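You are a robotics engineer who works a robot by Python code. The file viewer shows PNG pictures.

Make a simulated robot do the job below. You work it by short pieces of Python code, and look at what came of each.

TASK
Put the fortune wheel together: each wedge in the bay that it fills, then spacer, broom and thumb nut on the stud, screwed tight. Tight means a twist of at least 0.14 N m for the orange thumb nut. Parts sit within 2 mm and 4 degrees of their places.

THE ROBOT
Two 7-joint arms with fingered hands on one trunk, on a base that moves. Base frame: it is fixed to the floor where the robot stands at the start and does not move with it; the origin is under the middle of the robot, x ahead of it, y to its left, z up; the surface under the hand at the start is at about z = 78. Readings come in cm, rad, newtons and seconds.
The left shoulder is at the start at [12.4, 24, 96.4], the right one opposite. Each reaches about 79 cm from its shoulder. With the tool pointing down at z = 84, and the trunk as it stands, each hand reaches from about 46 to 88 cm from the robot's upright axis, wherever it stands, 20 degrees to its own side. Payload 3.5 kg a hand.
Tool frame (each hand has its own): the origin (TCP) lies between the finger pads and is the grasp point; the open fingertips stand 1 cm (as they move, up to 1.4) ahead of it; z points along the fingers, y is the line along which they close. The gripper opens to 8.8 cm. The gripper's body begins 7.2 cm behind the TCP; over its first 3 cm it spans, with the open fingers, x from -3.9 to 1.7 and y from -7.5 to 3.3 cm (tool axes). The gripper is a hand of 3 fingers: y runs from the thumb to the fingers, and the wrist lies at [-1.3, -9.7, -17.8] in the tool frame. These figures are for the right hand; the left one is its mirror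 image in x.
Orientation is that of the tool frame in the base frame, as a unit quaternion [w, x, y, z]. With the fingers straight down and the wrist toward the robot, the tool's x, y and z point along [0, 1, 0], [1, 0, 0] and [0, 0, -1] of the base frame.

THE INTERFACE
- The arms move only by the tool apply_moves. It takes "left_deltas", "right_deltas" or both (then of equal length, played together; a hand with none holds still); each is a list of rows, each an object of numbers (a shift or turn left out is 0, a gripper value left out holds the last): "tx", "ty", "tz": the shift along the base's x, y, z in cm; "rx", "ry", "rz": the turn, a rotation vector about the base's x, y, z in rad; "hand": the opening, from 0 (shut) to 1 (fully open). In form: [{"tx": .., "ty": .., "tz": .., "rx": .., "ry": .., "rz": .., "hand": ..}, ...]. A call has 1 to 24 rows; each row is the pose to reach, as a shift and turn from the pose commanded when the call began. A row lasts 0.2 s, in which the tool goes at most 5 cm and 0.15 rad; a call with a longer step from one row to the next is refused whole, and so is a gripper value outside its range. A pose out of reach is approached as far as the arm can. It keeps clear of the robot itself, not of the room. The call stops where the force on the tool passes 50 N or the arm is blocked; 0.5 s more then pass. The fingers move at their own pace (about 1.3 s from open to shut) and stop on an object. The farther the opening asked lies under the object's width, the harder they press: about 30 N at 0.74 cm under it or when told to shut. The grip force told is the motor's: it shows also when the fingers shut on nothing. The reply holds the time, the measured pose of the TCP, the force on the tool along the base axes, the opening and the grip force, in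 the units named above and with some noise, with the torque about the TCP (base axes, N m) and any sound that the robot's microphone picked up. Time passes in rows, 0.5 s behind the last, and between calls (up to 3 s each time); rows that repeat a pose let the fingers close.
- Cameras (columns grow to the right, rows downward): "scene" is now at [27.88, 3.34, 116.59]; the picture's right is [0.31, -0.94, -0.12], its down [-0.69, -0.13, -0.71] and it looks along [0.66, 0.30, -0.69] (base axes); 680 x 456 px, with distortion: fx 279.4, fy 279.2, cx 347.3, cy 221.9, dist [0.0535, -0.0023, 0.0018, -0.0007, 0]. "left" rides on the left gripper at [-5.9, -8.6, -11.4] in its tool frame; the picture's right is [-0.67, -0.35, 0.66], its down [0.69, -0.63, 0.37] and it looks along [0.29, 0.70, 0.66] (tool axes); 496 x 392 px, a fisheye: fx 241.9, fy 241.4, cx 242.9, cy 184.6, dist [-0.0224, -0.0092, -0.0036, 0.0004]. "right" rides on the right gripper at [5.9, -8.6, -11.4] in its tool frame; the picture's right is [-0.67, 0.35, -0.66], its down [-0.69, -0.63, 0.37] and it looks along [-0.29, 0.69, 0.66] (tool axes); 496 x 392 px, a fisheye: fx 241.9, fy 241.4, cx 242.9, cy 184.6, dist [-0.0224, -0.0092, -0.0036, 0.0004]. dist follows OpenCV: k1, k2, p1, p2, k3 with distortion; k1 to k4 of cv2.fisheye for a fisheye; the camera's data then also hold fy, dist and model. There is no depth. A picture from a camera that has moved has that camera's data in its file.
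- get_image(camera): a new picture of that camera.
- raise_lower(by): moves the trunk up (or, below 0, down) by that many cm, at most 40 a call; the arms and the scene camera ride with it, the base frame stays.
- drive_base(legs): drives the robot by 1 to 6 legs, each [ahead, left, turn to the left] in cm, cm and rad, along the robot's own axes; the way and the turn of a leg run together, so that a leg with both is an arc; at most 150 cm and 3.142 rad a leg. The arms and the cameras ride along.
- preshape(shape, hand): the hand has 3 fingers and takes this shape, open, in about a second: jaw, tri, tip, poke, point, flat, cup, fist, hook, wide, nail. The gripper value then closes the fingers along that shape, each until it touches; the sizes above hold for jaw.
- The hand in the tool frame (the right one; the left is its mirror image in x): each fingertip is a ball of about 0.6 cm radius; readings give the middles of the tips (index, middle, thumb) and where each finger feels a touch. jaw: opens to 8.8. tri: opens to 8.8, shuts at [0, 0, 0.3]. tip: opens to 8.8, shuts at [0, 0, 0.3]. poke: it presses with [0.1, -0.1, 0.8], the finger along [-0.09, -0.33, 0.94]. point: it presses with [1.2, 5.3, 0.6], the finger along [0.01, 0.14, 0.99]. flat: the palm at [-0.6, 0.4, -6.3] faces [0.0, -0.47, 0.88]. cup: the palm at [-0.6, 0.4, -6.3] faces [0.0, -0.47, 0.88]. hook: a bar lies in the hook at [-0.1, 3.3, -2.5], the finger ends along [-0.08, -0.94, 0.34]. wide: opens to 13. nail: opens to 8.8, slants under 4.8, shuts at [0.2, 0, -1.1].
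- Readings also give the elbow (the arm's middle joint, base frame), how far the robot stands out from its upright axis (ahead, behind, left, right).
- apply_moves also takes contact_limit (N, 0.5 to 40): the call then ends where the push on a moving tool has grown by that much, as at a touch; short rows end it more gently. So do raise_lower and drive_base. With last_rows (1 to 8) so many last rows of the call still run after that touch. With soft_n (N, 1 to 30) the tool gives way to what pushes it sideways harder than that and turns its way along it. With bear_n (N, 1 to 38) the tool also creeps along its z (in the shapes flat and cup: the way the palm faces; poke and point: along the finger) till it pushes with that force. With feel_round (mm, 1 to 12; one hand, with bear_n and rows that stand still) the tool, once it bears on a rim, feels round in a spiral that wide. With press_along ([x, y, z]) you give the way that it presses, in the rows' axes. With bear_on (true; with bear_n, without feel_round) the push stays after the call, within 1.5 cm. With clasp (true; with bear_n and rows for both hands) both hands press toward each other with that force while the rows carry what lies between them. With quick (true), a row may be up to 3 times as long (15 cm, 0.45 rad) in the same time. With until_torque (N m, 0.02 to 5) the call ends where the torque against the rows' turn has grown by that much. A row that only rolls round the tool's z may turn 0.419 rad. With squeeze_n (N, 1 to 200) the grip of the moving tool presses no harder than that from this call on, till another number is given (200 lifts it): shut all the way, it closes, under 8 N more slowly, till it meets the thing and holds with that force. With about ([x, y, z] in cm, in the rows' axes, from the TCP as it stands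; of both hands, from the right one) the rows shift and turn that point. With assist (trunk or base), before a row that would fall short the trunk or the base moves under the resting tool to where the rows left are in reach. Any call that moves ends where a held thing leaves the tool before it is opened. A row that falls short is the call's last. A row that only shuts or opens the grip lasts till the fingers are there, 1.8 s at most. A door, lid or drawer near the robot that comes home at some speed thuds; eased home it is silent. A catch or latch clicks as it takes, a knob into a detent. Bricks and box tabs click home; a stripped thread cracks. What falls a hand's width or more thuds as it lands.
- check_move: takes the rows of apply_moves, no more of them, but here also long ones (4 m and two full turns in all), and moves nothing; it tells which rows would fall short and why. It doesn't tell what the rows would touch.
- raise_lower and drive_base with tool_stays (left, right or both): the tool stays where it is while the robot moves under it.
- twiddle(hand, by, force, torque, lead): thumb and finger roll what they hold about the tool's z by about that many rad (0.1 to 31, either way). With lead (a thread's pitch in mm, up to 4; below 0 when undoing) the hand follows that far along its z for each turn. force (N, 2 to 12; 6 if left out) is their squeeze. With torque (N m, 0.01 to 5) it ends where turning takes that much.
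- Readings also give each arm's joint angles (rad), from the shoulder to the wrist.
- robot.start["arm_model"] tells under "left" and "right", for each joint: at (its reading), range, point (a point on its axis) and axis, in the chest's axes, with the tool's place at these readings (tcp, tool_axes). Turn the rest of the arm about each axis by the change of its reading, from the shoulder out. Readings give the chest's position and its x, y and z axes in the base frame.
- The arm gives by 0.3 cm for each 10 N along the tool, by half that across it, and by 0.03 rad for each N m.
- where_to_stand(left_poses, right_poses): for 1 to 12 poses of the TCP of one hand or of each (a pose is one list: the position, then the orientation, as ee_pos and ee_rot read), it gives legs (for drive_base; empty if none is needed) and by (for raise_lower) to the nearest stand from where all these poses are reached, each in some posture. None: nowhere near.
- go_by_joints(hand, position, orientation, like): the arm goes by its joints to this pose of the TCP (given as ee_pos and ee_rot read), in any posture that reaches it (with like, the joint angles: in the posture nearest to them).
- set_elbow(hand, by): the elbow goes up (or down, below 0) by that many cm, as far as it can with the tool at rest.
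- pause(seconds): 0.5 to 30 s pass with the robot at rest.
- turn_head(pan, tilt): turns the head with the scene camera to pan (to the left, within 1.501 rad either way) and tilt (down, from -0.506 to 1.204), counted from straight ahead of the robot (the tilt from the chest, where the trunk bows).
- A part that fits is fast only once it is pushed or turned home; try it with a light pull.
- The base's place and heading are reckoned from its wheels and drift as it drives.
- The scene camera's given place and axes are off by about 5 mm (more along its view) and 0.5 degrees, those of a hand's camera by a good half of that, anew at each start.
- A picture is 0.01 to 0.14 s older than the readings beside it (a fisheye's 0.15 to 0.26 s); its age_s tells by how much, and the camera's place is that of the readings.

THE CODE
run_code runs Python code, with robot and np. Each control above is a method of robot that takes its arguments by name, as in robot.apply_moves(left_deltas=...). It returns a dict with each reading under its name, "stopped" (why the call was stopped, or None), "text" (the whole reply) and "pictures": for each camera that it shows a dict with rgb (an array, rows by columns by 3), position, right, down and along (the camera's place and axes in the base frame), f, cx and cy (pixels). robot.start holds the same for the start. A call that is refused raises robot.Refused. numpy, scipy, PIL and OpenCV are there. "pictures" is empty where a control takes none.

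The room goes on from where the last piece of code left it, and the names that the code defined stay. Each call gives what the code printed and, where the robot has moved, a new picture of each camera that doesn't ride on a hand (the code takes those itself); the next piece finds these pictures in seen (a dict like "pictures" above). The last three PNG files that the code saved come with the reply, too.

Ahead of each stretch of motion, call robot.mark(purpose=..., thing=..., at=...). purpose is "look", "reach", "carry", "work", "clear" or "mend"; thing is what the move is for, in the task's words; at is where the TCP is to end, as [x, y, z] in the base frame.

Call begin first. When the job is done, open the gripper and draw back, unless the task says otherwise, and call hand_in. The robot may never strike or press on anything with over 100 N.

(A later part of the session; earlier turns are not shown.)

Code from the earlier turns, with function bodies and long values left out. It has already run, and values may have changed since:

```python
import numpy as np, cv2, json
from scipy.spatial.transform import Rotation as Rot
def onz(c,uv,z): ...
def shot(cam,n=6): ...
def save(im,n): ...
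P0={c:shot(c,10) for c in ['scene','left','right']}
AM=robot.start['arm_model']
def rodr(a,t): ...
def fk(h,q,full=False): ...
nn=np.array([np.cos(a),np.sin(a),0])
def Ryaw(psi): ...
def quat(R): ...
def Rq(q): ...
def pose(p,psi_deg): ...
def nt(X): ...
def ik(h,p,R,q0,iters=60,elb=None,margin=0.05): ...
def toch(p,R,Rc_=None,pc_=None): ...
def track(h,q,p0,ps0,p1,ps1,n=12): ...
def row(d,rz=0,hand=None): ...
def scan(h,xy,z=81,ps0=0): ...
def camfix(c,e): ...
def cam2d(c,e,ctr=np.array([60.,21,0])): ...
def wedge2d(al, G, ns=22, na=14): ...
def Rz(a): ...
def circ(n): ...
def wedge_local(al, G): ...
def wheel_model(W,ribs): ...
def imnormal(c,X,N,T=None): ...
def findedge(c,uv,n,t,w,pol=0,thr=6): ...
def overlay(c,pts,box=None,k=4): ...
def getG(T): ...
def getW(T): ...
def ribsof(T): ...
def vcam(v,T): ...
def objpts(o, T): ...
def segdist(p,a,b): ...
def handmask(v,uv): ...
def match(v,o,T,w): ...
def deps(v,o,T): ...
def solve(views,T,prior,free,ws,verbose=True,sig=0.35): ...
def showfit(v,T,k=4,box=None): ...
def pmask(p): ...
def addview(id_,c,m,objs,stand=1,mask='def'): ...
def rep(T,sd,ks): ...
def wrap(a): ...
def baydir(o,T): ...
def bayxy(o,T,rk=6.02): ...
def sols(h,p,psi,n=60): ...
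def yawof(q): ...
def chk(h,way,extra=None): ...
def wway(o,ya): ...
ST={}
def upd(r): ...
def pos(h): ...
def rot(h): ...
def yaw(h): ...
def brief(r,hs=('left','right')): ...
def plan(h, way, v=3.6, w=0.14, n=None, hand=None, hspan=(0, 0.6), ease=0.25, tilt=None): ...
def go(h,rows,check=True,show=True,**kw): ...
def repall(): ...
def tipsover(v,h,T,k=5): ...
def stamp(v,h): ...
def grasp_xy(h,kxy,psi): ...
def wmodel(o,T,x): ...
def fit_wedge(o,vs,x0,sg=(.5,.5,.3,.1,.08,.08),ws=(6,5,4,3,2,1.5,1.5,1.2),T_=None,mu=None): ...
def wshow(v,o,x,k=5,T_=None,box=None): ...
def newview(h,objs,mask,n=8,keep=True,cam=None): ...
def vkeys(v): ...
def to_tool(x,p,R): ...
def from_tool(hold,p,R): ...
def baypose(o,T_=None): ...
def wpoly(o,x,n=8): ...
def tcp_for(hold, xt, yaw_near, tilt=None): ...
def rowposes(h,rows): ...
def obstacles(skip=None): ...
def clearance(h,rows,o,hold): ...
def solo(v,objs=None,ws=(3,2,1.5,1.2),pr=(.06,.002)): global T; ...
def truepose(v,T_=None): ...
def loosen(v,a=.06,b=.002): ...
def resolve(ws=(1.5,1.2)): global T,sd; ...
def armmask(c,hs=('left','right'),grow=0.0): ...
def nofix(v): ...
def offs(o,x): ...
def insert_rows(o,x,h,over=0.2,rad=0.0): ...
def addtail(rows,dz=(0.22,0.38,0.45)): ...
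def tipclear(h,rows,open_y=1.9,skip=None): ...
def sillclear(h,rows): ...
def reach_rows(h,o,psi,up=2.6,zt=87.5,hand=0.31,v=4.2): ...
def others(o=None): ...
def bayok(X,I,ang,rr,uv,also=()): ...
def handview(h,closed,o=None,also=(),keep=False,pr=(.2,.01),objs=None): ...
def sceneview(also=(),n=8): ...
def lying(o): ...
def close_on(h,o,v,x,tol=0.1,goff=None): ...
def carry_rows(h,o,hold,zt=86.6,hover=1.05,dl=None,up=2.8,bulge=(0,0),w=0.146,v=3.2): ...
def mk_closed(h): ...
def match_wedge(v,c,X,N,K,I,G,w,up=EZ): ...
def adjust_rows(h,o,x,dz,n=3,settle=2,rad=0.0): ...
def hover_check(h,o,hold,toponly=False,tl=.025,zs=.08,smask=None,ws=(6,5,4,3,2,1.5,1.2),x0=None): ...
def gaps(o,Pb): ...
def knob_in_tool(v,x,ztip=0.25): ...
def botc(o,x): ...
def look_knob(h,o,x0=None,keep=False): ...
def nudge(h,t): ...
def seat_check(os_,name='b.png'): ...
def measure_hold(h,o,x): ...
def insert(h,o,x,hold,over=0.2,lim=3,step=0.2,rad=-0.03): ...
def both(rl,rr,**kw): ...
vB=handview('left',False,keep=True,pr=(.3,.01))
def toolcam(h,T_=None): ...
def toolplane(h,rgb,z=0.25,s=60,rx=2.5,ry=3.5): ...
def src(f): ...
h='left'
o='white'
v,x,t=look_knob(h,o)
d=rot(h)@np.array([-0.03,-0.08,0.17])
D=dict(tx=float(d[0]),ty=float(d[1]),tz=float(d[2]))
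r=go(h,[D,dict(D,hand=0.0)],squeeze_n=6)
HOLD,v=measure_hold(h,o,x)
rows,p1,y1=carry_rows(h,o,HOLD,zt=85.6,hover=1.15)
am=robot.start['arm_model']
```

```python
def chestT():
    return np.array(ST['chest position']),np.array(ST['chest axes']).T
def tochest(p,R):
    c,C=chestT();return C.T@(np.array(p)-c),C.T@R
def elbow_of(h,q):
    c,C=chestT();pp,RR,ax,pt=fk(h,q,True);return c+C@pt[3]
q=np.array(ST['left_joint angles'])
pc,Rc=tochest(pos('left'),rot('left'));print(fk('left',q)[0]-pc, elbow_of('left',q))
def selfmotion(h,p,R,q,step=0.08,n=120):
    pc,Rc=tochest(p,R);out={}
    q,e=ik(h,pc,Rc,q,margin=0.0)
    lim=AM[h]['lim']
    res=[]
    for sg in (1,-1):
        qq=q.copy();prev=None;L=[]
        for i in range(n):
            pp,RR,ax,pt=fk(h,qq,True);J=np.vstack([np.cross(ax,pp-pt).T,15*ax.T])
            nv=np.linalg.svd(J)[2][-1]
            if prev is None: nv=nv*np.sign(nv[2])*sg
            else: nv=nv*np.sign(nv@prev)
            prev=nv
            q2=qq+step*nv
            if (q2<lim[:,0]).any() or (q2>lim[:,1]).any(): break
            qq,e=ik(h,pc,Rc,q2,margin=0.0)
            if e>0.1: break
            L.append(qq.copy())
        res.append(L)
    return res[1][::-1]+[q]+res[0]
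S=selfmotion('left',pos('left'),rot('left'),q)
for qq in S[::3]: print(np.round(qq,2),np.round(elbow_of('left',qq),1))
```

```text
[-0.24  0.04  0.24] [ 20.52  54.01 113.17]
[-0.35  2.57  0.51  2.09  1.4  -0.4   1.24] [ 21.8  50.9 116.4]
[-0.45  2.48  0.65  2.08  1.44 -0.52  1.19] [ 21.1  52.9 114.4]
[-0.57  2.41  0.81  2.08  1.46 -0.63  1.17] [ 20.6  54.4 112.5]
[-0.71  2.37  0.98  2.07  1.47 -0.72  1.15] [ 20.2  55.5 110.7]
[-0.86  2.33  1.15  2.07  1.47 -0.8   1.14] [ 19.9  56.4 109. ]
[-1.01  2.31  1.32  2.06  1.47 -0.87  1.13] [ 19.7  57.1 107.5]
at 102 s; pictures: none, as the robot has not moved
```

```python
rng=np.random.default_rng(0)
def allik(h,p,R,N=150,margin=0.03):
    pc,Rc=tochest(p,R);lim=AM[h]['lim'];sol=[]
    for i in range(N):
        q0=lim[:,0]+rng.random(7)*(lim[:,1]-lim[:,0])
        q,e=ik(h,pc,Rc,q0,margin=margin)
        if e<0.05: sol.append(q)
    return np.array(sol)
def branches(h,p,R,N=80):
    sol=allik(h,p,R,N);B=[]
    for q in sol:
        if any(np.min(np.linalg.norm(np.array(b)-q,axis=1))<0.15 for b in B): continue
        B.append(selfmotion(h,p,R,q))
    return B
def showB(h,B,m=6):
    for b in B:
        print('branch',len(b))
        for i in np.unique(np.linspace(0,len(b)-1,m).round().astype(int)): print('   ',np.round(b[i],2),np.round(elbow_of(h,b[i]),1))
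print('target');B1=branches('left',p1,Ryaw(np.radians(y1)));showB('left',B1,5)
print('now');B0=branches('left',pos('left'),rot('left'));showB('left',B0,5)
```

```text
target
branch 34
    [ 2.79  0.24 -2.56  1.55 -1.3   0.83 -1.54] [ 36.1  25.7 119. ]
    [ 2.64  0.43 -2.28  1.56 -1.72  1.13 -1.51] [ 37.9  32.  117.2]
    [ 2.43  0.56 -1.97  1.57 -2.09  1.46 -1.62] [ 39.5  37.4 113.1]
    [ 2.18  0.62 -1.62  1.58 -2.47  1.81 -1.82] [ 40.7  41.1 107. ]
    [ 1.96  0.6  -1.33  1.57 -2.83  2.11 -2.07] [ 41.3  42.3 101.3]
branch 10
    [ 1.7   0.47 -0.95  1.57  2.82  2.53 -2.57] [41.4 41.1 93.3]
    [ 1.67  0.45 -0.9   1.56  2.72  2.59 -2.66] [41.3 40.7 92.3]
    [ 1.64  0.42 -0.85  1.56  2.62  2.65 -2.74] [41.3 40.2 91.3]
    [ 1.6   0.38 -0.79  1.56  2.46  2.74 -2.88] [41.1 39.5 89.9]
    [ 1.58  0.36 -0.75  1.56  2.35  2.79 -2.97] [41.  38.9 89. ]
branch 41
    [ 2.79  0.25 -2.54  1.56  2.25 -0.84  2.05] [ 36.2  26.1 119. ]
    [ 2.54  0.5  -2.14  1.57  1.96 -1.28  2.31] [ 38.7  34.8 115.5]
    [ 2.21  0.62 -1.66  1.58  1.81 -1.77  2.45] [ 40.6  40.8 107.8]
    [ 1.85  0.56 -1.17  1.57  1.73 -2.28  2.54] [41.5 42.2 98.1]
    [ 1.57  0.34 -0.73  1.56  1.68 -2.82  2.64] [41.  38.7 88.7]
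branch 15
    [ 1.35 -0.11 -0.21  1.55  0.88 -2.84  2.06] [38.3 27.5 81.3]
    [ 1.34 -0.18 -0.14  1.54  0.67 -2.73  1.88] [37.8 25.7 81.1]
    [ 1.33 -0.24 -0.08  1.54  0.51 -2.64  1.75] [37.4 24.2 81. ]
    [ 1.33 -0.3  -0.01  1.54  0.35 -2.55  1.62] [36.9 22.6 81.1]
    [ 1.33 -0.39  0.08  1.54  0.14 -2.43  1.45] [36.3 20.4 81.4]
branch 8
    [ 1.35 -0.12 -0.2   1.55  1.47  2.82  2.65] [38.2 27.2 81.3]
    [ 1.33 -0.2  -0.12  1.54  1.46  2.71  2.68] [37.7 25.3 81. ]
    [ 1.33 -0.27 -0.04  1.54  1.45  2.59  2.7 ] [37.1 23.3 81. ]
    [ 1.33 -0.31 -0.    1.54  1.44  2.54  2.72] [36.8 22.3 81.1]
    [ 1.33 -0.39  0.08  1.54  1.42  2.43  2.74] [36.3 20.4 81.4]
now
branch 19
    [-0.35  2.56  0.51  2.09 -1.95  0.4  -2.11] [ 21.8  50.9 116.3]
    [-0.48  2.46  0.7   2.08 -1.98  0.55 -2.24] [ 21.   53.3 113.9]
    [-0.69  2.37  0.96  2.07 -2.04  0.71 -2.35] [ 20.3  55.4 110.9]
    [-0.93  2.32  1.23  2.07 -2.11  0.83 -2.44] [ 19.8  56.7 108.3]
    [-1.12  2.31  1.45  2.06 -2.16  0.92 -2.51] [ 19.6  57.5 106.4]
branch 18
    [-0.35  2.57  0.51  2.09  1.4  -0.4   1.24] [ 21.8  50.9 116.4]
    [-0.49  2.46  0.71  2.08  1.45 -0.56  1.18] [ 21.   53.4 113.7]
    [-0.67  2.38  0.92  2.07  1.46 -0.69  1.16] [ 20.4  55.2 111.3]
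    [-0.91  2.33  1.21  2.07  1.47 -0.82  1.13] [ 19.9  56.6 108.5]
    [-1.11  2.31  1.43  2.06  1.47 -0.91  1.12] [ 19.6  57.4 106.5]
branch 11
    [0.89 0.53 0.05 2.18 2.83 2.51 2.36] [26.  47.4 75.6]
    [0.89 0.48 0.08 2.18 2.74 2.58 2.26] [26.5 46.3 75.1]
    [0.9  0.41 0.12 2.18 2.59 2.68 2.11] [27.1 44.6 74.4]
    [0.91 0.35 0.15 2.18 2.45 2.77 1.96] [27.7 43.  73.9]
    [0.91 0.31 0.17 2.19 2.35 2.84 1.86] [28.1 42.1 73.7]
branch 41
    [ 2.67  1.32 -2.53  2.2  -2.23  0.54 -2.02] [ 23.   54.  115.9]
    [ 2.27  1.5  -2.01  2.22 -2.23  0.83 -2.32] [ 21.3  57.9 109.7]
    [ 1.8   1.53 -1.44  2.22 -2.27  1.05 -2.5 ] [ 20.5  59.6 104.4]
    [ 1.34  1.44 -0.88  2.21 -2.36  1.29 -2.69] [20.3 60.3 98.3]
    [ 1.03  1.19 -0.43  2.19 -2.58  1.66 -2.98] [21.1 59.1 89.7]
branch 6
    [ 2.54 -0.4   2.35  2.21 -0.5  -1.64 -1.28] [ 38.3  14.7 106.2]
    [ 2.57 -0.37  2.39  2.2  -0.53 -1.6  -1.32] [ 38.2  15.  107.1]
    [ 2.6  -0.35  2.43  2.2  -0.55 -1.56 -1.35] [ 38.1  15.4 108. ]
    [ 2.65 -0.29  2.5   2.2  -0.61 -1.48 -1.43] [ 37.9  16.1 109.9]
    [ 2.67 -0.26  2.54  2.2  -0.63 -1.43 -1.46] [ 37.8  16.6 110.9]
branch 60
    [ 2.68  1.31 -2.55  2.2   1.17 -0.53  1.41] [ 23.1  53.8 116.2]
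    [ 2.04  1.53 -1.73  2.22  1.39 -0.94  1.22] [ 20.8  58.9 107. ]
    [ 1.32  1.43 -0.86  2.21  1.51 -1.31  1.17] [20.3 60.3 97.9]
    [ 0.93  0.96 -0.22  2.19  1.59 -1.95  1.16] [22.4 56.2 83.6]
    [ 0.91  0.32  0.17  2.19  1.76 -2.84  1.28] [28.1 42.1 73.7]
branch 5
    [ 2.57 -0.37  2.39  2.21  1.67  1.6   0.87] [ 38.2  15.  107.2]
    [ 2.61 -0.34  2.44  2.2   1.67  1.55  0.87] [ 38.1  15.5 108.3]
    [ 2.64 -0.31  2.48  2.2   1.68  1.5   0.86] [ 38.   15.9 109.4]
    [ 2.67 -0.27  2.52  2.2   1.69  1.45  0.86] [ 37.8  16.4 110.5]
    [ 2.69 -0.23  2.56  2.2   1.69  1.4   0.85] [ 37.6  17.  111.6]
at 102 s; pictures: none, as the robot has not moved
```

```python
def fkb(h,q):
    c,C=chestT();p,R=fk(h,q);return c+C@p,C@R
def jpath(h,qa,qb,n=21):
    out=[]
    for s in np.linspace(0,1,n):
        p,R=fkb(h,qa+(qb-qa)*s)
        out.append(np.r_[p,np.degrees(np.arccos(-R[2,2])),np.degrees(np.arctan2(R[1,1],R[0,1])),elbow_of(h,qa+(qb-qa)*s)])
    return np.array(out)
qn=np.array(ST['left_joint angles'])
pa=pos('left')+[0,0,9]
qa,e=ik('left',*tochest(pa,rot('left')),qn);print(qa,e)
print(robot.check_move(left_deltas=[dict(tz=3),dict(tz=6),dict(tz=9)])['text'])
for pb,yb in [((p1[0],p1[1],90),y1),((60,30,90),25),((56,36,90),10),(tuple(pa),-5)]:
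    qb0,e=ik('left',*tochest(pb,Ryaw(np.radians(yb))),[2.1,1.0,-1.6,1.9,1.6,-1.4,1.8])
    Sb=selfmotion('left',pb,Ryaw(np.radians(yb)),qb0)
    print(pb,yb,len(Sb))
    for qb in Sb[::8]:
        P=jpath('left',qa,qb)
        a=P[0,:3];b=P[-1,:3];dev=np.max(np.linalg.norm(P[:,:3]-(a+np.outer(np.linspace(0,1,len(P)),b-a)),axis=1))
        print('  ',np.round(qb,2),'dev %.1f minz %.1f maxtilt %.0f maxn %.1f'%(dev,P[:,2].min(),P[:,3].max(),(P[:,:3]@nn if len(nn)==3 else P[:,:2]@nn).max()),np.round(P[-1,5:],0))
```

```text
[-0.27  2.38  0.76  2.03  1.94 -0.79  0.89] 0.0004847280882766642
every row is in reach
left fingertips at the last pose, as now bent (base frame): [[53.1, 40.0, 89.4], [51.8, 40.8, 94.0], [51.1, 40.2, 89.5]]
(np.float64(65.23373716473562), np.float64(23.985864215024602), 90) 42.56631782930117 40
   [ 2.9   0.31 -2.53  1.52  2.44 -0.95  1.88] dev 18.1 minz 80.4 maxtilt 67 maxn 69.4 [ 34.  27. 122.]
   [ 2.72  0.5  -2.21  1.52  2.17 -1.26  2.13] dev 20.2 minz 83.5 maxtilt 56 maxn 69.4 [ 36.  33. 120.]
   [ 2.47  0.63 -1.84  1.53  2.01 -1.63  2.3 ] dev 22.5 minz 84.6 maxtilt 47 maxn 69.6 [ 38.  39. 115.]
   [ 2.2   0.65 -1.45  1.53  1.93 -2.02  2.44] dev 24.8 minz 84.2 maxtilt 40 maxn 70.1 [ 40.  41. 108.]
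   [ 1.95  0.57 -1.07  1.53  1.9  -2.44  2.58] dev 27.1 minz 82.9 maxtilt 35 maxn 70.3 [ 42.  42. 101.]
(60, 30, 90) 25 44
   [ 2.95  0.67 -2.52  1.9   1.94 -0.73  1.81] dev 14.9 minz 83.8 maxtilt 52 maxn 66.2 [ 29.  36. 125.]
   [ 2.72  0.89 -2.18  1.91  1.83 -1.11  1.95] dev 16.7 minz 86.5 maxtilt 41 maxn 66.4 [ 31.  44. 120.]
   [ 2.42  1.   -1.77  1.92  1.79 -1.48  2.03] dev 18.3 minz 87.3 maxtilt 32 maxn 66.4 [ 33.  48. 114.]
   [ 2.09  1.   -1.35  1.92  1.79 -1.83  2.1 ] dev 19.7 minz 87.0 maxtilt 26 maxn 66.5 [ 34.  51. 108.]
   [ 1.8   0.89 -0.96  1.91  1.82 -2.21  2.19] dev 21.3 minz 86.0 maxtilt 22 maxn 66.5 [ 36.  51. 100.]
   [ 1.59  0.7  -0.65  1.9   1.91 -2.66  2.34] dev 23.2 minz 84.2 maxtilt 22 maxn 66.3 [38. 48. 93.]
(56, 36, 90) 10 50
   [ 2.95  1.04 -2.55  2.08  1.7  -0.67  1.5 ] dev 13.5 minz 86.0 maxtilt 37 maxn 65.0 [ 24.  46. 123.]
   [ 2.67  1.25 -2.15  2.09  1.69 -1.02  1.56] dev 14.9 minz 88.0 maxtilt 27 maxn 64.8 [ 25.  52. 118.]
   [ 2.32  1.33 -1.71  2.1   1.7  -1.3   1.6 ] dev 15.7 minz 88.7 maxtilt 20 maxn 64.5 [ 26.  55. 112.]
   [ 1.96  1.31 -1.25  2.1   1.73 -1.56  1.64] dev 16.1 minz 88.9 maxtilt 15 maxn 64.3 [ 27.  57. 106.]
   [ 1.64  1.18 -0.83  2.08  1.77 -1.88  1.69] dev 16.9 minz 88.4 maxtilt 12 maxn 64.2 [ 29.  57. 100.]
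   [ 1.41  0.95 -0.48  2.07  1.83 -2.29  1.78] dev 18.3 minz 87.2 maxtilt 12 maxn 64.2 [31. 55. 92.]
   [ 1.31  0.7  -0.25  2.07  1.98 -2.76  1.96] dev 19.9 minz 85.6 maxtilt 14 maxn 64.2 [34. 50. 87.]
(np.float64(52.14), np.float64(40.06), np.float64(89.77)) -5 57
   [ 2.96  1.38 -2.56  2.15  1.78 -0.66  0.96] dev 13.3 minz 87.7 maxtilt 25 maxn 63.6 [ 19.  53. 119.]
   [ 2.62  1.53 -2.12  2.16  1.76 -0.93  1.03] dev 14.1 minz 89.0 maxtilt 17 maxn 63.0 [ 19.  57. 114.]
   [ 2.24  1.58 -1.65  2.17  1.78 -1.11  1.08] dev 13.9 minz 89.5 maxtilt 12 maxn 62.4 [ 19.  58. 110.]
   [ 1.84  1.56 -1.18  2.17  1.81 -1.29  1.11] dev 13.3 minz 89.7 maxtilt 9 maxn 62.1 [ 20.  59. 106.]
   [ 1.48  1.45 -0.73  2.15  1.83 -1.53  1.17] dev 13.1 minz 89.6 maxtilt 6 maxn 61.9 [ 21.  60. 101.]
   [ 1.24  1.21 -0.35  2.14  1.87 -1.9   1.26] dev 14.0 minz 89.2 maxtilt 6 maxn 61.8 [24. 59. 94.]
   [ 1.16  0.91 -0.1   2.13  1.97 -2.36  1.41] dev 15.7 minz 88.1 maxtilt 8 maxn 61.7 [28. 55. 87.]
   [ 1.15  0.69  0.04  2.13  2.19 -2.83  1.66] dev 17.1 minz 86.9 maxtilt 12 maxn 61.7 [30. 51. 83.]
at 102 s; pictures: scene
```

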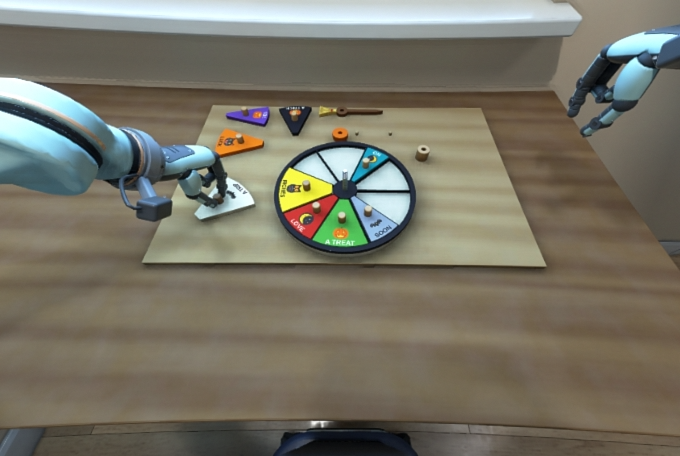

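```python
pa=pos('left')+[0,0,8.5]
qa,e=ik('left',*tochest(pa,rot('left')),qn)
pb=(56,36,89.5);yb=10
qb,e=ik('left',*tochest(pb,Ryaw(np.radians(yb))),[1.96,1.31,-1.25,2.1,1.73,-1.56,1.64]);print(qb,e)
P=jpath('left',qa,qb,11);print(np.round(P,1))
# follow on to the bay by least-norm steps
q=qb.copy()
for s in np.linspace(0,1,6)[1:]:
    p=np.array(pb)*(1-s)+np.array(p1)*s;y=yb+(y1-yb)*s
    q,e=ik('left',*tochest(p,Ryaw(np.radians(y))),q);print(np.round(q,2),round(e,3))
cl=shot('left',2);save(cl['rgb'],'a.png')
```

```text
[ 1.95  1.31 -1.26  2.1   1.72 -1.56  1.64] 0.004459407345931743
[[ 52.1  40.1  89.3   0.8  -4.9  17.6  53.6 115.3]
 [ 51.   45.8  91.7   3.2   4.5  13.7  54.9 114.9]
 [ 49.6  50.1  92.9   5.1  12.7  10.7  56.2 113.3]
 [ 48.5  52.7  92.9   7.4  19.1   8.9  57.6 110.8]
 [ 48.3  53.5  91.9  10.2  23.2   8.5  58.9 107.9]
 [ 49.   52.7  90.6  12.9  24.6   9.6  60.  105.2]
 [ 50.4  50.5  89.4  14.7  23.7  12.   60.7 103. ]
 [ 52.2  47.1  88.6  14.7  21.1  15.4  60.8 101.9]
 [ 53.8  43.2  88.4  12.5  17.4  19.4  60.3 102. ]
 [ 55.1  39.3  88.7   7.6  13.5  23.4  58.9 103.4]
 [ 56.   36.   89.5   0.8  10.   26.9  56.8 106.1]]
[ 1.99  1.17 -1.32  2.05  1.69 -1.65  1.86] 0.004
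[ 2.03  1.04 -1.38  1.97  1.69 -1.74  2.05] 0.004
[ 2.07  0.9  -1.44  1.86  1.71 -1.8   2.22] 0.003
[ 2.1   0.76 -1.49  1.73  1.74 -1.85  2.36] 0.002
[ 2.12  0.62 -1.54  1.58  1.79 -1.89  2.47] 0.002
at 102 s; pictures: a.png
```

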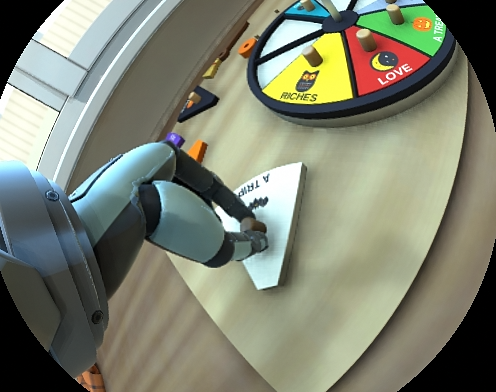

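```python
print(onz(cl,(90,378),78),onz(cl,(100,385),78),onz(cl,(90,378),83),cl['position'])
save(cv2.resize(np.asarray(P0['scene']['rgb'],np.float32),None,fx=1.6,fy=1.6),'a.png')
save(cv2.resize(np.asarray(P0['left']['rgb'],np.float32),None,fx=2,fy=2),'b.png')
save(cv2.resize(np.asarray(vB['c']['rgb'] if 'c' in vB else cl['rgb'],np.float32),None,fx=2,fy=2),'c.png')
print(vB.keys())
```

```text
[54.96 98.3  78.  ] [51.81 89.48 78.  ] [50.77 75.64 83.  ] [43.25 34.98 91.97]
dict_keys(['id', 'c', 'm', 'objs', 'stand', 'mask', 'p', 'R', 'tips', 'h', 'wheelok', 'res', 'thin', 'wres'])
at 102 s; pictures: a.png, b.png, c.png
```

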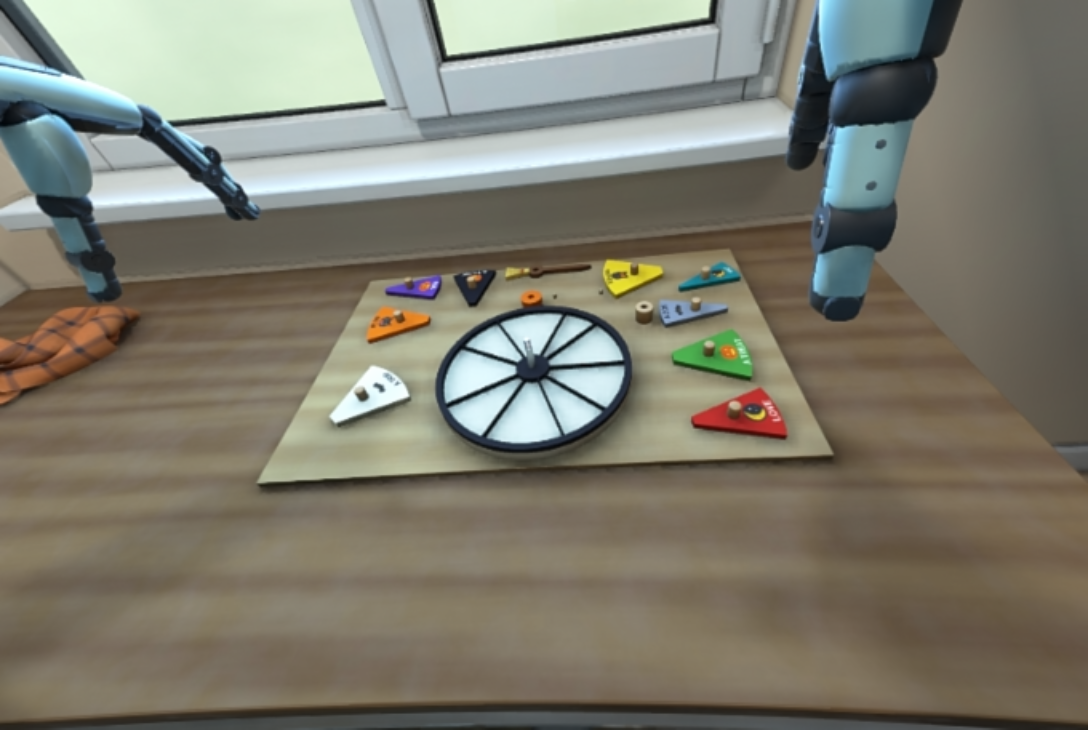

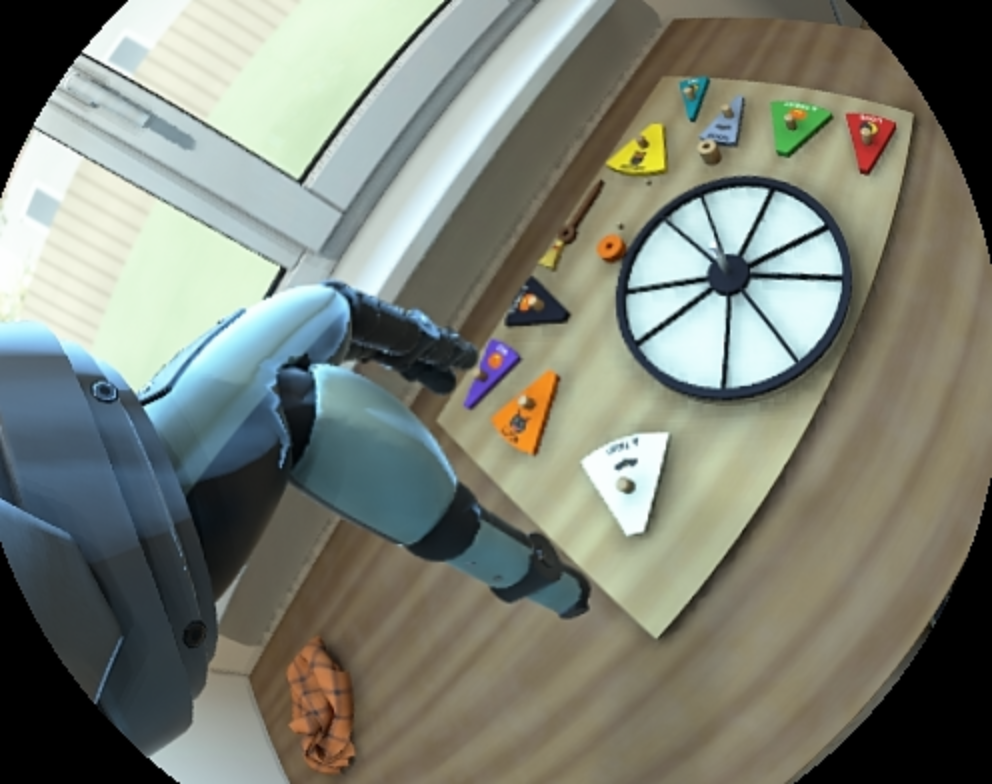

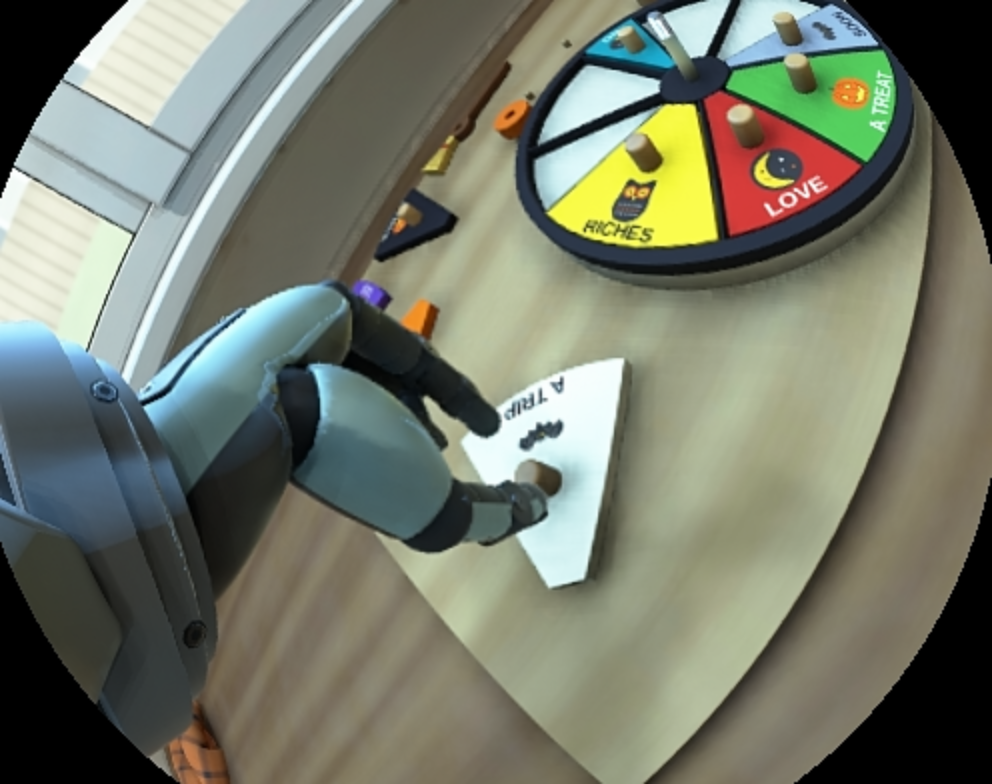

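```python
robot.mark(purpose='carry',thing='white wedge',at=np.round(p1,2).tolist())
rows=[dict(tz=z) for z in (0.9,2.8,5.2,7.3,8.5)]
r=go(h,rows)
print([l for l in r['text'].split('\n') if 'touch' in l])
vh=handview(h,True,o)
xa=from_tool(HOLD,*truepose(vh))
xx=fit_wedge(o,[vh],xa,sg=(0.15,0.15,0.08,0.08,0.05,0.05));print(to_tool(xx,*truepose(vh)))
save(wshow(vh,o,xx),'a.png')
```

```text
t 103.5 stopped: None
left [52.27, 40.16, 89.15] yaw -4.94 zaxis [2.0, 4.0] F [-0.4, -1.1, 0.3] M [0.0, -0.01, -0.03] w 0.67 gf 6.2
   tips [[0.0, 1.04, 0.4], [0.67, -0.33, -4.88], [-0.05, -1.0, 0.14]] q [-0.318, 2.358, 0.815, 2.037, 1.911, -0.819, 0.913] elbow [16.91, 54.44, 114.71]
   > left_touch: [[-0.1, 0.65, 0.28], -, [-0.11, -0.61, 0.25]]
   > left joints allow a turn about the tool's z of: [1.222, -1.047]
   base [6.7, 4.12, 0.312] chest [14.66, 6.69, 98.11]
['left_touch: [[-0.1, 0.65, 0.28], -, [-0.11, -0.61, 0.25]]']
l69 view fix [ 0.21 -0.02 -0.06  0.47 -0.01 -0.19] n 486 med 0.15
   hand at picture minus reading [-0.07 -0.22 -0.08]
white knob foot [52.27 39.93 87.83] dir -25.35 tilt 0.5 0.9 sd [0.041, 0.036, 0.059] [0.8, 1.27, 0.69] n 69 med 0.18
(array([-0.01,  0.06,  1.24]), array([[-0.35,  0.94, -0.01],
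       [ 0.94,  0.35,  0.02],
       [ 0.02,  0.  , -1.  ]]))
at 103 s; pictures: scene, a.png
```

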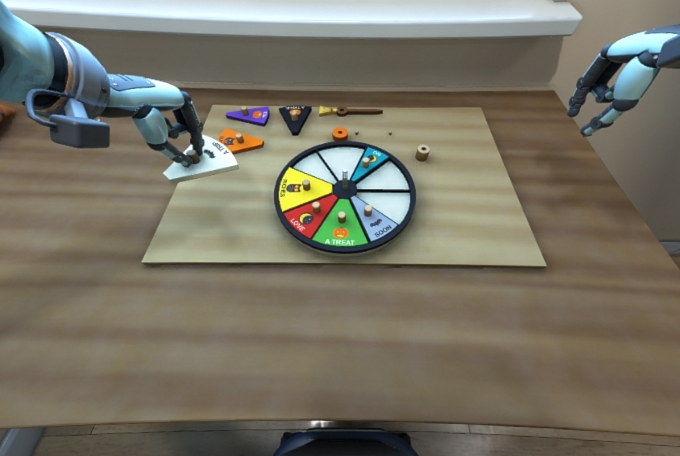

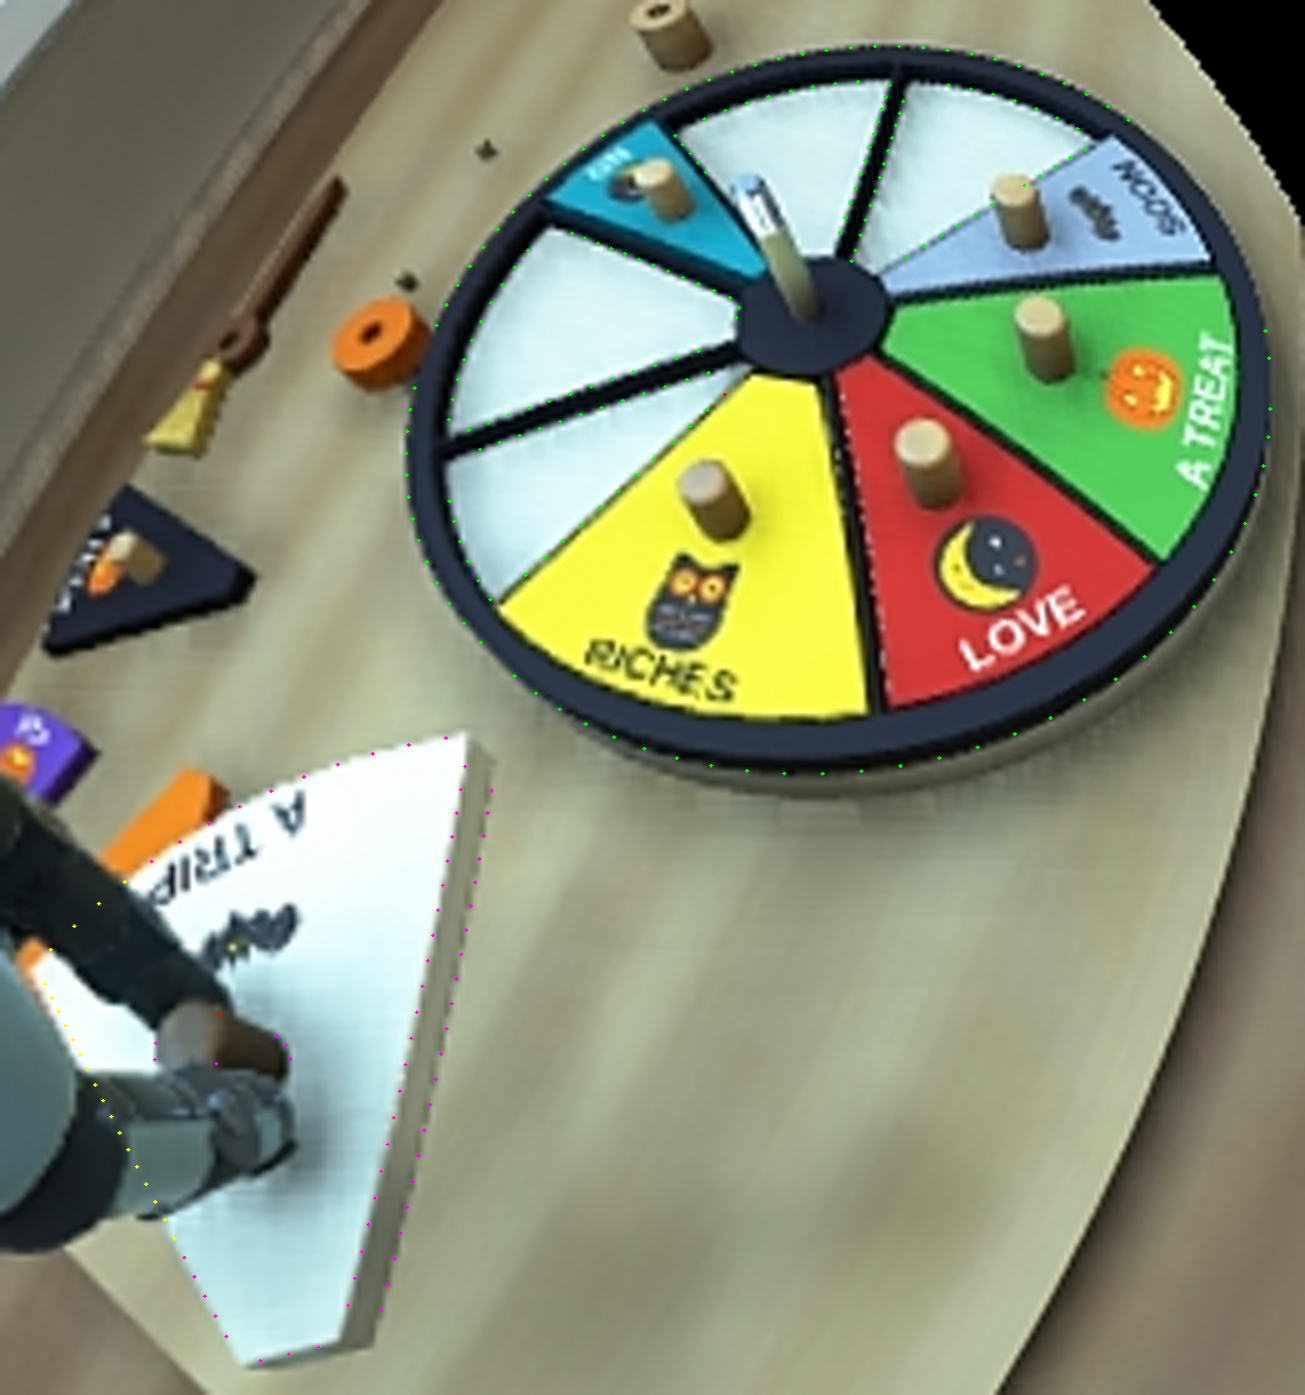

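```python
vL1=vh
HOLD=to_tool(xx,*truepose(vh))
Rb=Ryaw(np.radians(10));qq=Rot.from_matrix(Rb).as_quat();quat=[float(qq[3]),float(qq[0]),float(qq[1]),float(qq[2])]
try:
    r=upd(robot.go_by_joints(hand='left',position=[56,36,89.5],orientation=quat,like=[1.95,1.31,-1.26,2.1,1.72,-1.56,1.64]))
    brief(r,('left',))
    vh=handview(h,True,o)
    xa=from_tool(HOLD,*truepose(vh))
    xx=fit_wedge(o,[vh],xa,sg=(0.15,0.15,0.08,0.08,0.05,0.05));print(to_tool(xx,*truepose(vh)))
    save(wshow(vh,o,xx),'a.png')
except robot.Refused as e: print('refused',e)
```

```text
refused it found no way there; nothing moved
at 103 s; pictures: scene
```

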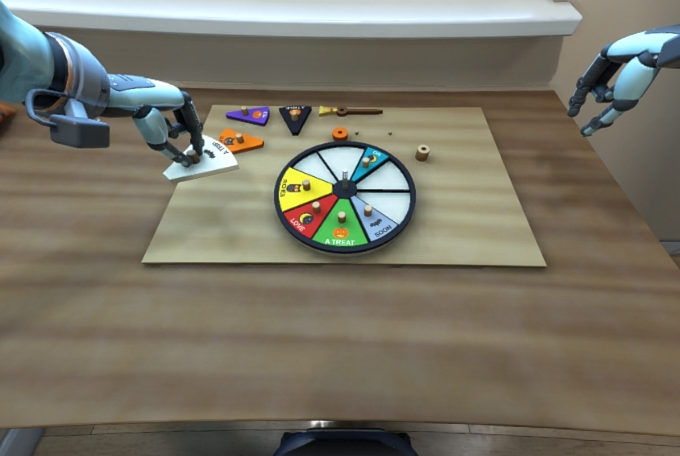

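```python
def quat_of(R):
    qq=Rot.from_matrix(R).as_quat();return [float(qq[3]),float(qq[0]),float(qq[1]),float(qq[2])]
qn=np.array(ST['left_joint angles'])
cands=[((56,36,89.5),10,[1.64,1.18,-0.83,2.08,1.77,-1.88,1.69]),((55,38,90),10,[1.55,1.3,-0.75,2.08,1.8,-1.7,1.5]),((53.5,40,90),10,[1.48,1.4,-0.7,2.15,1.83,-1.6,1.4])]
done=False
for pb,yb,lk in cands:
    qb,e=ik('left',*tochest(pb,Ryaw(np.radians(yb))),lk)
    P=jpath('left',qn,qb);a=P[0,:3];b=P[-1,:3];dev=np.max(np.linalg.norm(P[:,:3]-(a+np.outer(np.linspace(0,1,len(P)),b-a)),axis=1))
    print(pb,np.round(qb,2),'dev %.1f minz %.1f tilt %.0f'%(dev,P[:,2].min(),P[:,3].max()))
    try:
        r=upd(robot.go_by_joints(hand='left',position=list(map(float,pb)),orientation=quat_of(Ryaw(np.radians(yb))),like=[float(k) for k in qb]));done=True;break
    except robot.Refused as e: print('refused',e)
if done:
    brief(r,('left',))
    vh=handview(h,True,o)
    xa=from_tool(HOLD,*truepose(vh))
    xx=fit_wedge(o,[vh],xa,sg=(0.15,0.15,0.08,0.08,0.05,0.05));print(to_tool(xx,*truepose(vh)))
    save(wshow(vh,o,xx),'a.png')
```

```text
(56, 36, 89.5) [ 1.63  1.18 -0.83  2.08  1.75 -1.87  1.67] dev 17.2 minz 88.0 tilt 12
refused it found no way there; nothing moved
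(55, 38, 90) [ 1.62  1.27 -0.82  2.1   1.77 -1.81  1.61] dev 16.0 minz 88.8 tilt 10
refused it found no way there; nothing moved
(53.5, 40, 90) [ 1.57  1.36 -0.79  2.13  1.79 -1.75  1.55] dev 14.6 minz 89.2 tilt 8
refused it found no way there; nothing moved
at 103 s; pictures: scene
```

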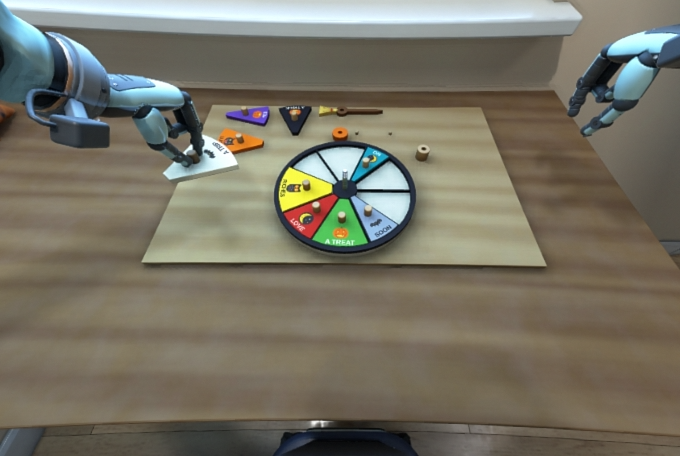

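```python
import time,itertools
p0=pos('left');y0=yaw('left')
def cm(way,h='left'):
    p0=pos(h);y0=yaw(h)
    rows=[dict(tx=float(p[0]-p0[0]),ty=float(p[1]-p0[1]),tz=float(p[2]-p0[2]),rz=float(np.radians(y-y0))) for p,y in way]
    return robot.check_move(**{h+'_deltas':rows})['text'].split('\n')[0]
end=[((p1[0],p1[1],86),y1),(tuple(p1),y1)]
t0=time.time();res=[]
for (dx,dy,dz,ya) in [(0,0,5,-5),(-6,0,0,-5),(-10,4,0,-5),(-14,6,0,-5),(-18,8,0,-5),(-6,10,0,-5),(-6,16,0,-5),(-10,4,-4,-5),(-14,6,-4,-5),(-10,4,6,-5),(-14,6,8,-5),(-6,8,0,25),(-10,10,0,40),(-10,10,6,40),(0,0,0,40),(0,0,6,40),(-5,0,0,-40)]:
    s=cm([(p0+[dx,dy,dz],ya)]+end);print((dx,dy,dz,ya),s[:150])
print(time.time()-t0)
```

```text
(0, 0, 5, -5) left hand would fall short: row 2, 3 (row 2: joint 2 at its end (1 is at the shoulder); short by 14.4 cm and 0.541 rad; another posture of the arm rea
(-6, 0, 0, -5) left hand would fall short: row 2, 3 (row 2: joint 2 at its end (1 is at the shoulder); short by 14.4 cm and 0.471 rad; another posture of the arm rea
(-10, 4, 0, -5) every row is in reach
(-14, 6, 0, -5) left hand would fall short: row 2, 3 (row 2: joint 2 at its end (1 is at the shoulder); short by 15.0 cm and 0.367 rad; another posture of the arm rea
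(-18, 8, 0, -5) left hand would fall short: row 2, 3 (row 2: joint 2 at its end (1 is at the shoulder); short by 15.4 cm and 0.332 rad; another posture of the arm rea
(-6, 10, 0, -5) left hand would fall short: row 2, 3 (row 2: joint 2 at its end (1 is at the shoulder); short by 15.0 cm and 0.384 rad; another posture of the arm rea
(-6, 16, 0, -5) left hand would fall short: row 2, 3 (row 2: joint 2 at its end (1 is at the shoulder); short by 15.4 cm and 0.349 rad; another posture of the arm rea
(-10, 4, -4, -5) left hand would fall short: row 2, 3 (row 2: joint 2 at its end (1 is at the shoulder); short by 14.9 cm and 0.401 rad; another posture of the arm rea
(-14, 6, -4, -5) every row is in reach
(-10, 4, 6, -5) left hand would fall short: row 2, 3 (row 2: joint 2 at its end (1 is at the shoulder); short by 15.2 cm and 0.384 rad; another posture of the arm rea
(-14, 6, 8, -5) left hand would fall short: row 2, 3 (row 2: joint 2 at its end (1 is at the shoulder); short by 15.4 cm and 0.349 rad; another posture of the arm rea
(-6, 8, 0, 25) left hand would fall short: row 2, 3 (row 2: joint 2 at its end (1 is at the shoulder); short by 16.7 cm and 0.175 rad; another posture of the arm rea
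(-10, 10, 0, 40) left hand would fall short: row 2, 3 (row 2: joint 2 at its end (1 is at the shoulder); short by 18.1 cm and 0.017 rad; another posture of the arm rea
(-10, 10, 6, 40) left hand would fall short: row 2, 3 (row 2: joint 2 at its end (1 is at the shoulder); short by 18.3 cm and 0.017 rad; another posture of the arm rea
(0, 0, 0, 40) left hand would fall short: row 2, 3 (row 2: joint 2 at its end (1 is at the shoulder); short by 17.9 cm and 0.035 rad; another posture of the arm rea
(0, 0, 6, 40) left hand would fall short: row 2, 3 (row 2: joint 2 at its end (1 is at the shoulder); short by 19.1 cm and 0.035 rad; another posture of the arm rea
(-5, 0, 0, -40) left hand would fall short: row 2, 3 (row 2: joint 2 at its end (1 is at the shoulder); short by 12.3 cm and 0.716 rad; another posture of the arm rea
5.119123458862305
at 103 s; pictures: scene
```

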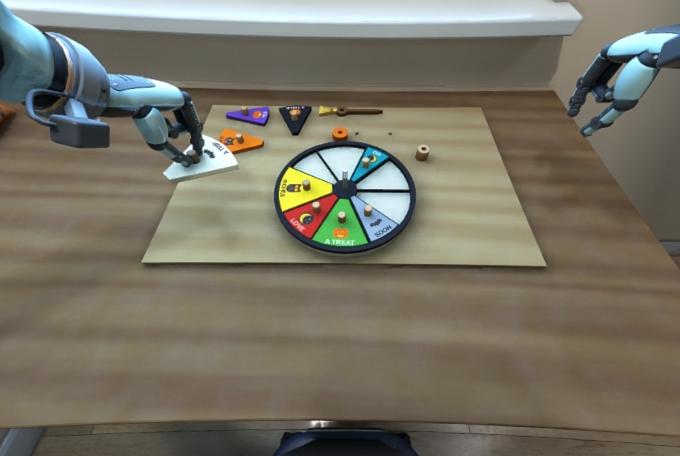

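```python
robot.mark(purpose='carry',thing='white wedge',at=np.round(p1,2).tolist())
rows=plan(h,[(p0+[-10,4,0],y0)],v=2.6)
print(len(rows))
r=go(h,rows)
print(cm(end))
S=selfmotion('left',pos('left'),rot('left'),np.array(ST['left_joint angles']))
for qq in S[::5]: print(np.round(qq,2),np.round(elbow_of('left',qq),1))
```

```text
7
t 105.3 stopped: None
left [42.08, 44.16, 89.09] yaw -4.94 zaxis [4.0, 1.0] F [-0.1, -0.4, -0.6] M [-0.01, -0.03, -0.01] w 0.67 gf 5.9
   tips [[0.0, 1.04, 0.4], [0.67, -0.33, -4.88], [-0.05, -1.0, 0.14]] q [-0.119, 1.838, 0.792, 2.328, 1.943, -1.222, 0.92] elbow [6.81, 59.25, 105.15]
   > left_touch: [[-0.07, 0.63, 0.3], -, [-0.12, -0.57, 0.3]]
   > left joints allow a turn about the tool's z of: [1.047, -1.571]
   base [6.7, 4.12, 0.312] chest [14.62, 6.72, 98.11]
every row is in reach
[ 0.87  0.89  0.34  2.37  2.5  -2.84  1.7 ] [21.2 55.6 82.1]
[ 0.84  0.98  0.32  2.37  2.31 -2.56  1.5 ] [19.4 57.  83.6]
[ 0.78  1.12  0.28  2.37  2.16 -2.27  1.33] [16.6 58.8 86.4]
[ 0.71  1.3   0.25  2.36  2.06 -1.97  1.19] [13.5 60.3 90.5]
[ 0.61  1.51  0.24  2.35  1.99 -1.67  1.08] [10.4 61.  95.7]
[ 0.44  1.7   0.31  2.34  1.96 -1.4   0.98] [  8.2  60.5 101.1]
[ 0.17  1.81  0.51  2.33  1.94 -1.25  0.92] [  7.2  59.7 104.2]
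[-0.13  1.85  0.77  2.31  1.93 -1.19  0.9 ] [  6.9  59.3 105.5]
[-0.42  1.87  1.04  2.3   1.92 -1.16  0.89] [  6.7  59.  106.2]
[-0.71  1.88  1.31  2.29  1.9  -1.14  0.88] [  6.6  58.8 106.7]
[-1.    1.88  1.59  2.29  1.88 -1.12  0.87] [  6.6  58.6 107.2]
at 105 s; pictures: scene
```

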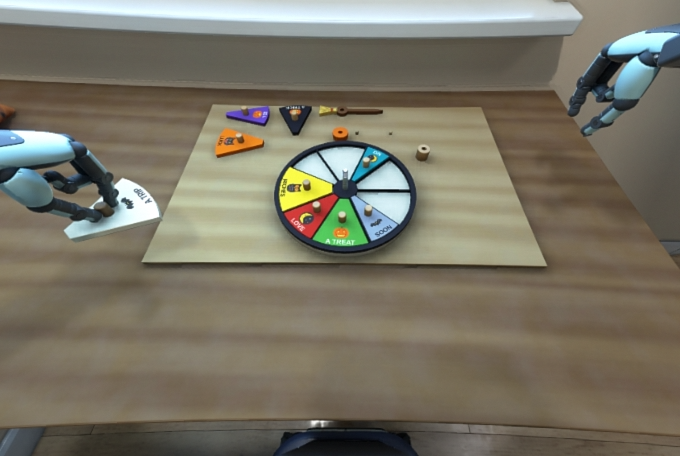

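```python
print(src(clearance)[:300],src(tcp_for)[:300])
p1n=p1.copy()
pA=pos(h);yA=yaw(h)
way=[(np.r_[pA[:2]+(p1[:2]-pA[:2])*0.5,88.3],yA+(y1-yA)*0.5),(np.r_[pA[:2]+(p1[:2]-pA[:2])*0.88,86.0],yA+(y1-yA)*0.92),(np.r_[p1[:2],p1[2]+0.45],y1)]
rows=addtail(plan(h,way,v=3.4))
print(len(rows),robot.check_move(left_deltas=rows)['text'])
try: print(clearance(h,o,HOLD,rows))
except Exception as e: print(e)
print(tipclear(h,rows))
rr,pp,yy=carry_rows(h,o,HOLD,zt=88,hover=1.15,up=0.01);print(pp,yy,p1,y1)
```

```text
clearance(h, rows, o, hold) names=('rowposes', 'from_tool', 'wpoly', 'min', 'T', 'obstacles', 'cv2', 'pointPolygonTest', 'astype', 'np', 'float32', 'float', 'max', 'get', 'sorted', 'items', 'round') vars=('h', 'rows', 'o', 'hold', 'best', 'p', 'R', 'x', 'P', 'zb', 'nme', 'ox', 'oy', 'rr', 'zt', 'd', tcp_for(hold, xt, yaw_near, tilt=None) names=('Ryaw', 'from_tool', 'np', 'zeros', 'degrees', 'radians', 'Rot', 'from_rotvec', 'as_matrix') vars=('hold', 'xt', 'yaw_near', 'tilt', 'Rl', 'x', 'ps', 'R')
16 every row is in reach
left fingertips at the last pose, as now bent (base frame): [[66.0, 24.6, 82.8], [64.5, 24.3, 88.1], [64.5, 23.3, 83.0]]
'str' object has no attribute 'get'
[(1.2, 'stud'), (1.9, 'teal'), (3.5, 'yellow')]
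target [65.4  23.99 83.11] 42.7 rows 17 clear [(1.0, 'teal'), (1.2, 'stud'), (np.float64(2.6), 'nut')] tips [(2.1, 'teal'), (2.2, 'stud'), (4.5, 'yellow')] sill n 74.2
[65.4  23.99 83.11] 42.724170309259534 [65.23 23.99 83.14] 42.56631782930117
at 105 s; pictures: scene
```

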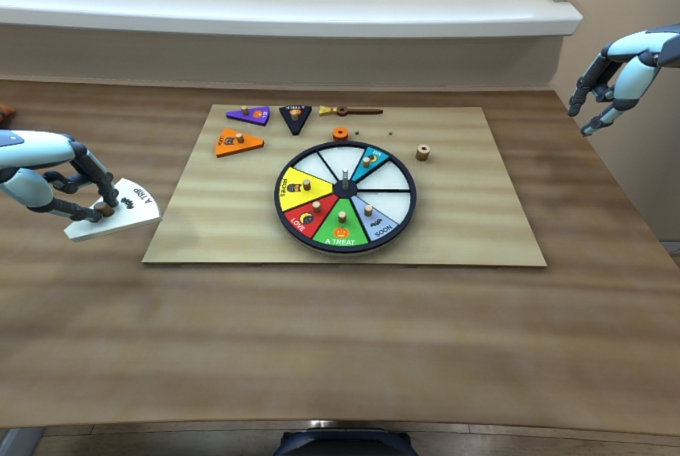

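```python
rows,p1,y1=carry_rows(h,o,HOLD,zt=88,hover=1.15,up=0.01,bulge=(1.5,1.5))
robot.mark(purpose='carry',thing='white wedge',at=np.round(p1,2).tolist())
r=go(h,rows)
if r is not None and np.linalg.norm(pos(h)-p1)<1:
    x,xa,vh,vs=hover_check(h,o,HOLD)
    print(np.round(gaps(o,botc(o,x)),2))
```

```text
target [65.4  23.99 83.11] 42.7 rows 17 clear [(1.0, 'teal'), (1.5, 'stud'), (np.float64(2.6), 'nut')] tips [(2.1, 'teal'), (2.3, 'stud'), (4.9, 'yellow')] sill n 74.2
t 110.0 stopped: None
left [65.46, 23.99, 83.3] yaw 42.72 zaxis [-3.0, -1.0] F [-0.7, 0.2, 0.1] M [-0.01, 0.03, -0.02] w 0.69 gf 5.9
   tips [[-0.07, 1.07, 0.42], [0.69, -0.22, -4.95], [-0.09, -0.97, 0.27]] q [1.895, 0.574, -1.215, 1.566, 1.742, -2.231, 2.534] elbow [41.45, 42.02, 99.27]
   > left_touch: [[-0.19, 0.66, 0.26], -, [-0.18, -0.56, 0.28]]
   > left joints allow a turn about the tool's z of: [2.793, -0.873]
   base [6.7, 4.12, 0.312] chest [14.8, 6.63, 98.35]
l70 view fix [-0.06  0.04 -0.22 -0.17 -0.11 -0.18] n 301 med 0.24
   hand at picture minus reading [-0.15 -0.09  0.17]
s71 view fix [ 0.01  0.02 -0.02 -0.05  0.08 -0.04] n 255 med 0.09
white knob foot [65.63 23.77 82.1 ] dir 23.83 tilt -1.0 3.6 sd [0.031, 0.051, 0.062] [0.68, 0.92, 0.86] n 49 med 0.24
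  vs bay: radial 0.06 tangential -0.31 height 1.38 angle 1.41
   in tool [-0.32  0.15  1.37]
white knob foot [65.62 23.74 82.12] dir 23.80 tilt -1.2 3.5 sd [0.032, 0.035, 0.042] [0.53, 0.71, 0.63] n 105 med 0.16
  vs bay: radial 0.04 tangential -0.33 height 1.40 angle 1.38
   corner heights [1.16 1.12 1.21 1.66 1.65]
[[-0.09  8.01 10.53  1.16]
 [ 4.1   4.5  10.34  1.12]
 [ 7.48  0.26 10.15  1.21]
 [ 1.07  0.48  2.08  1.66]
 [-0.27  1.85  2.39  1.65]]
at 110 s; pictures: scene, a.png, b.png
```

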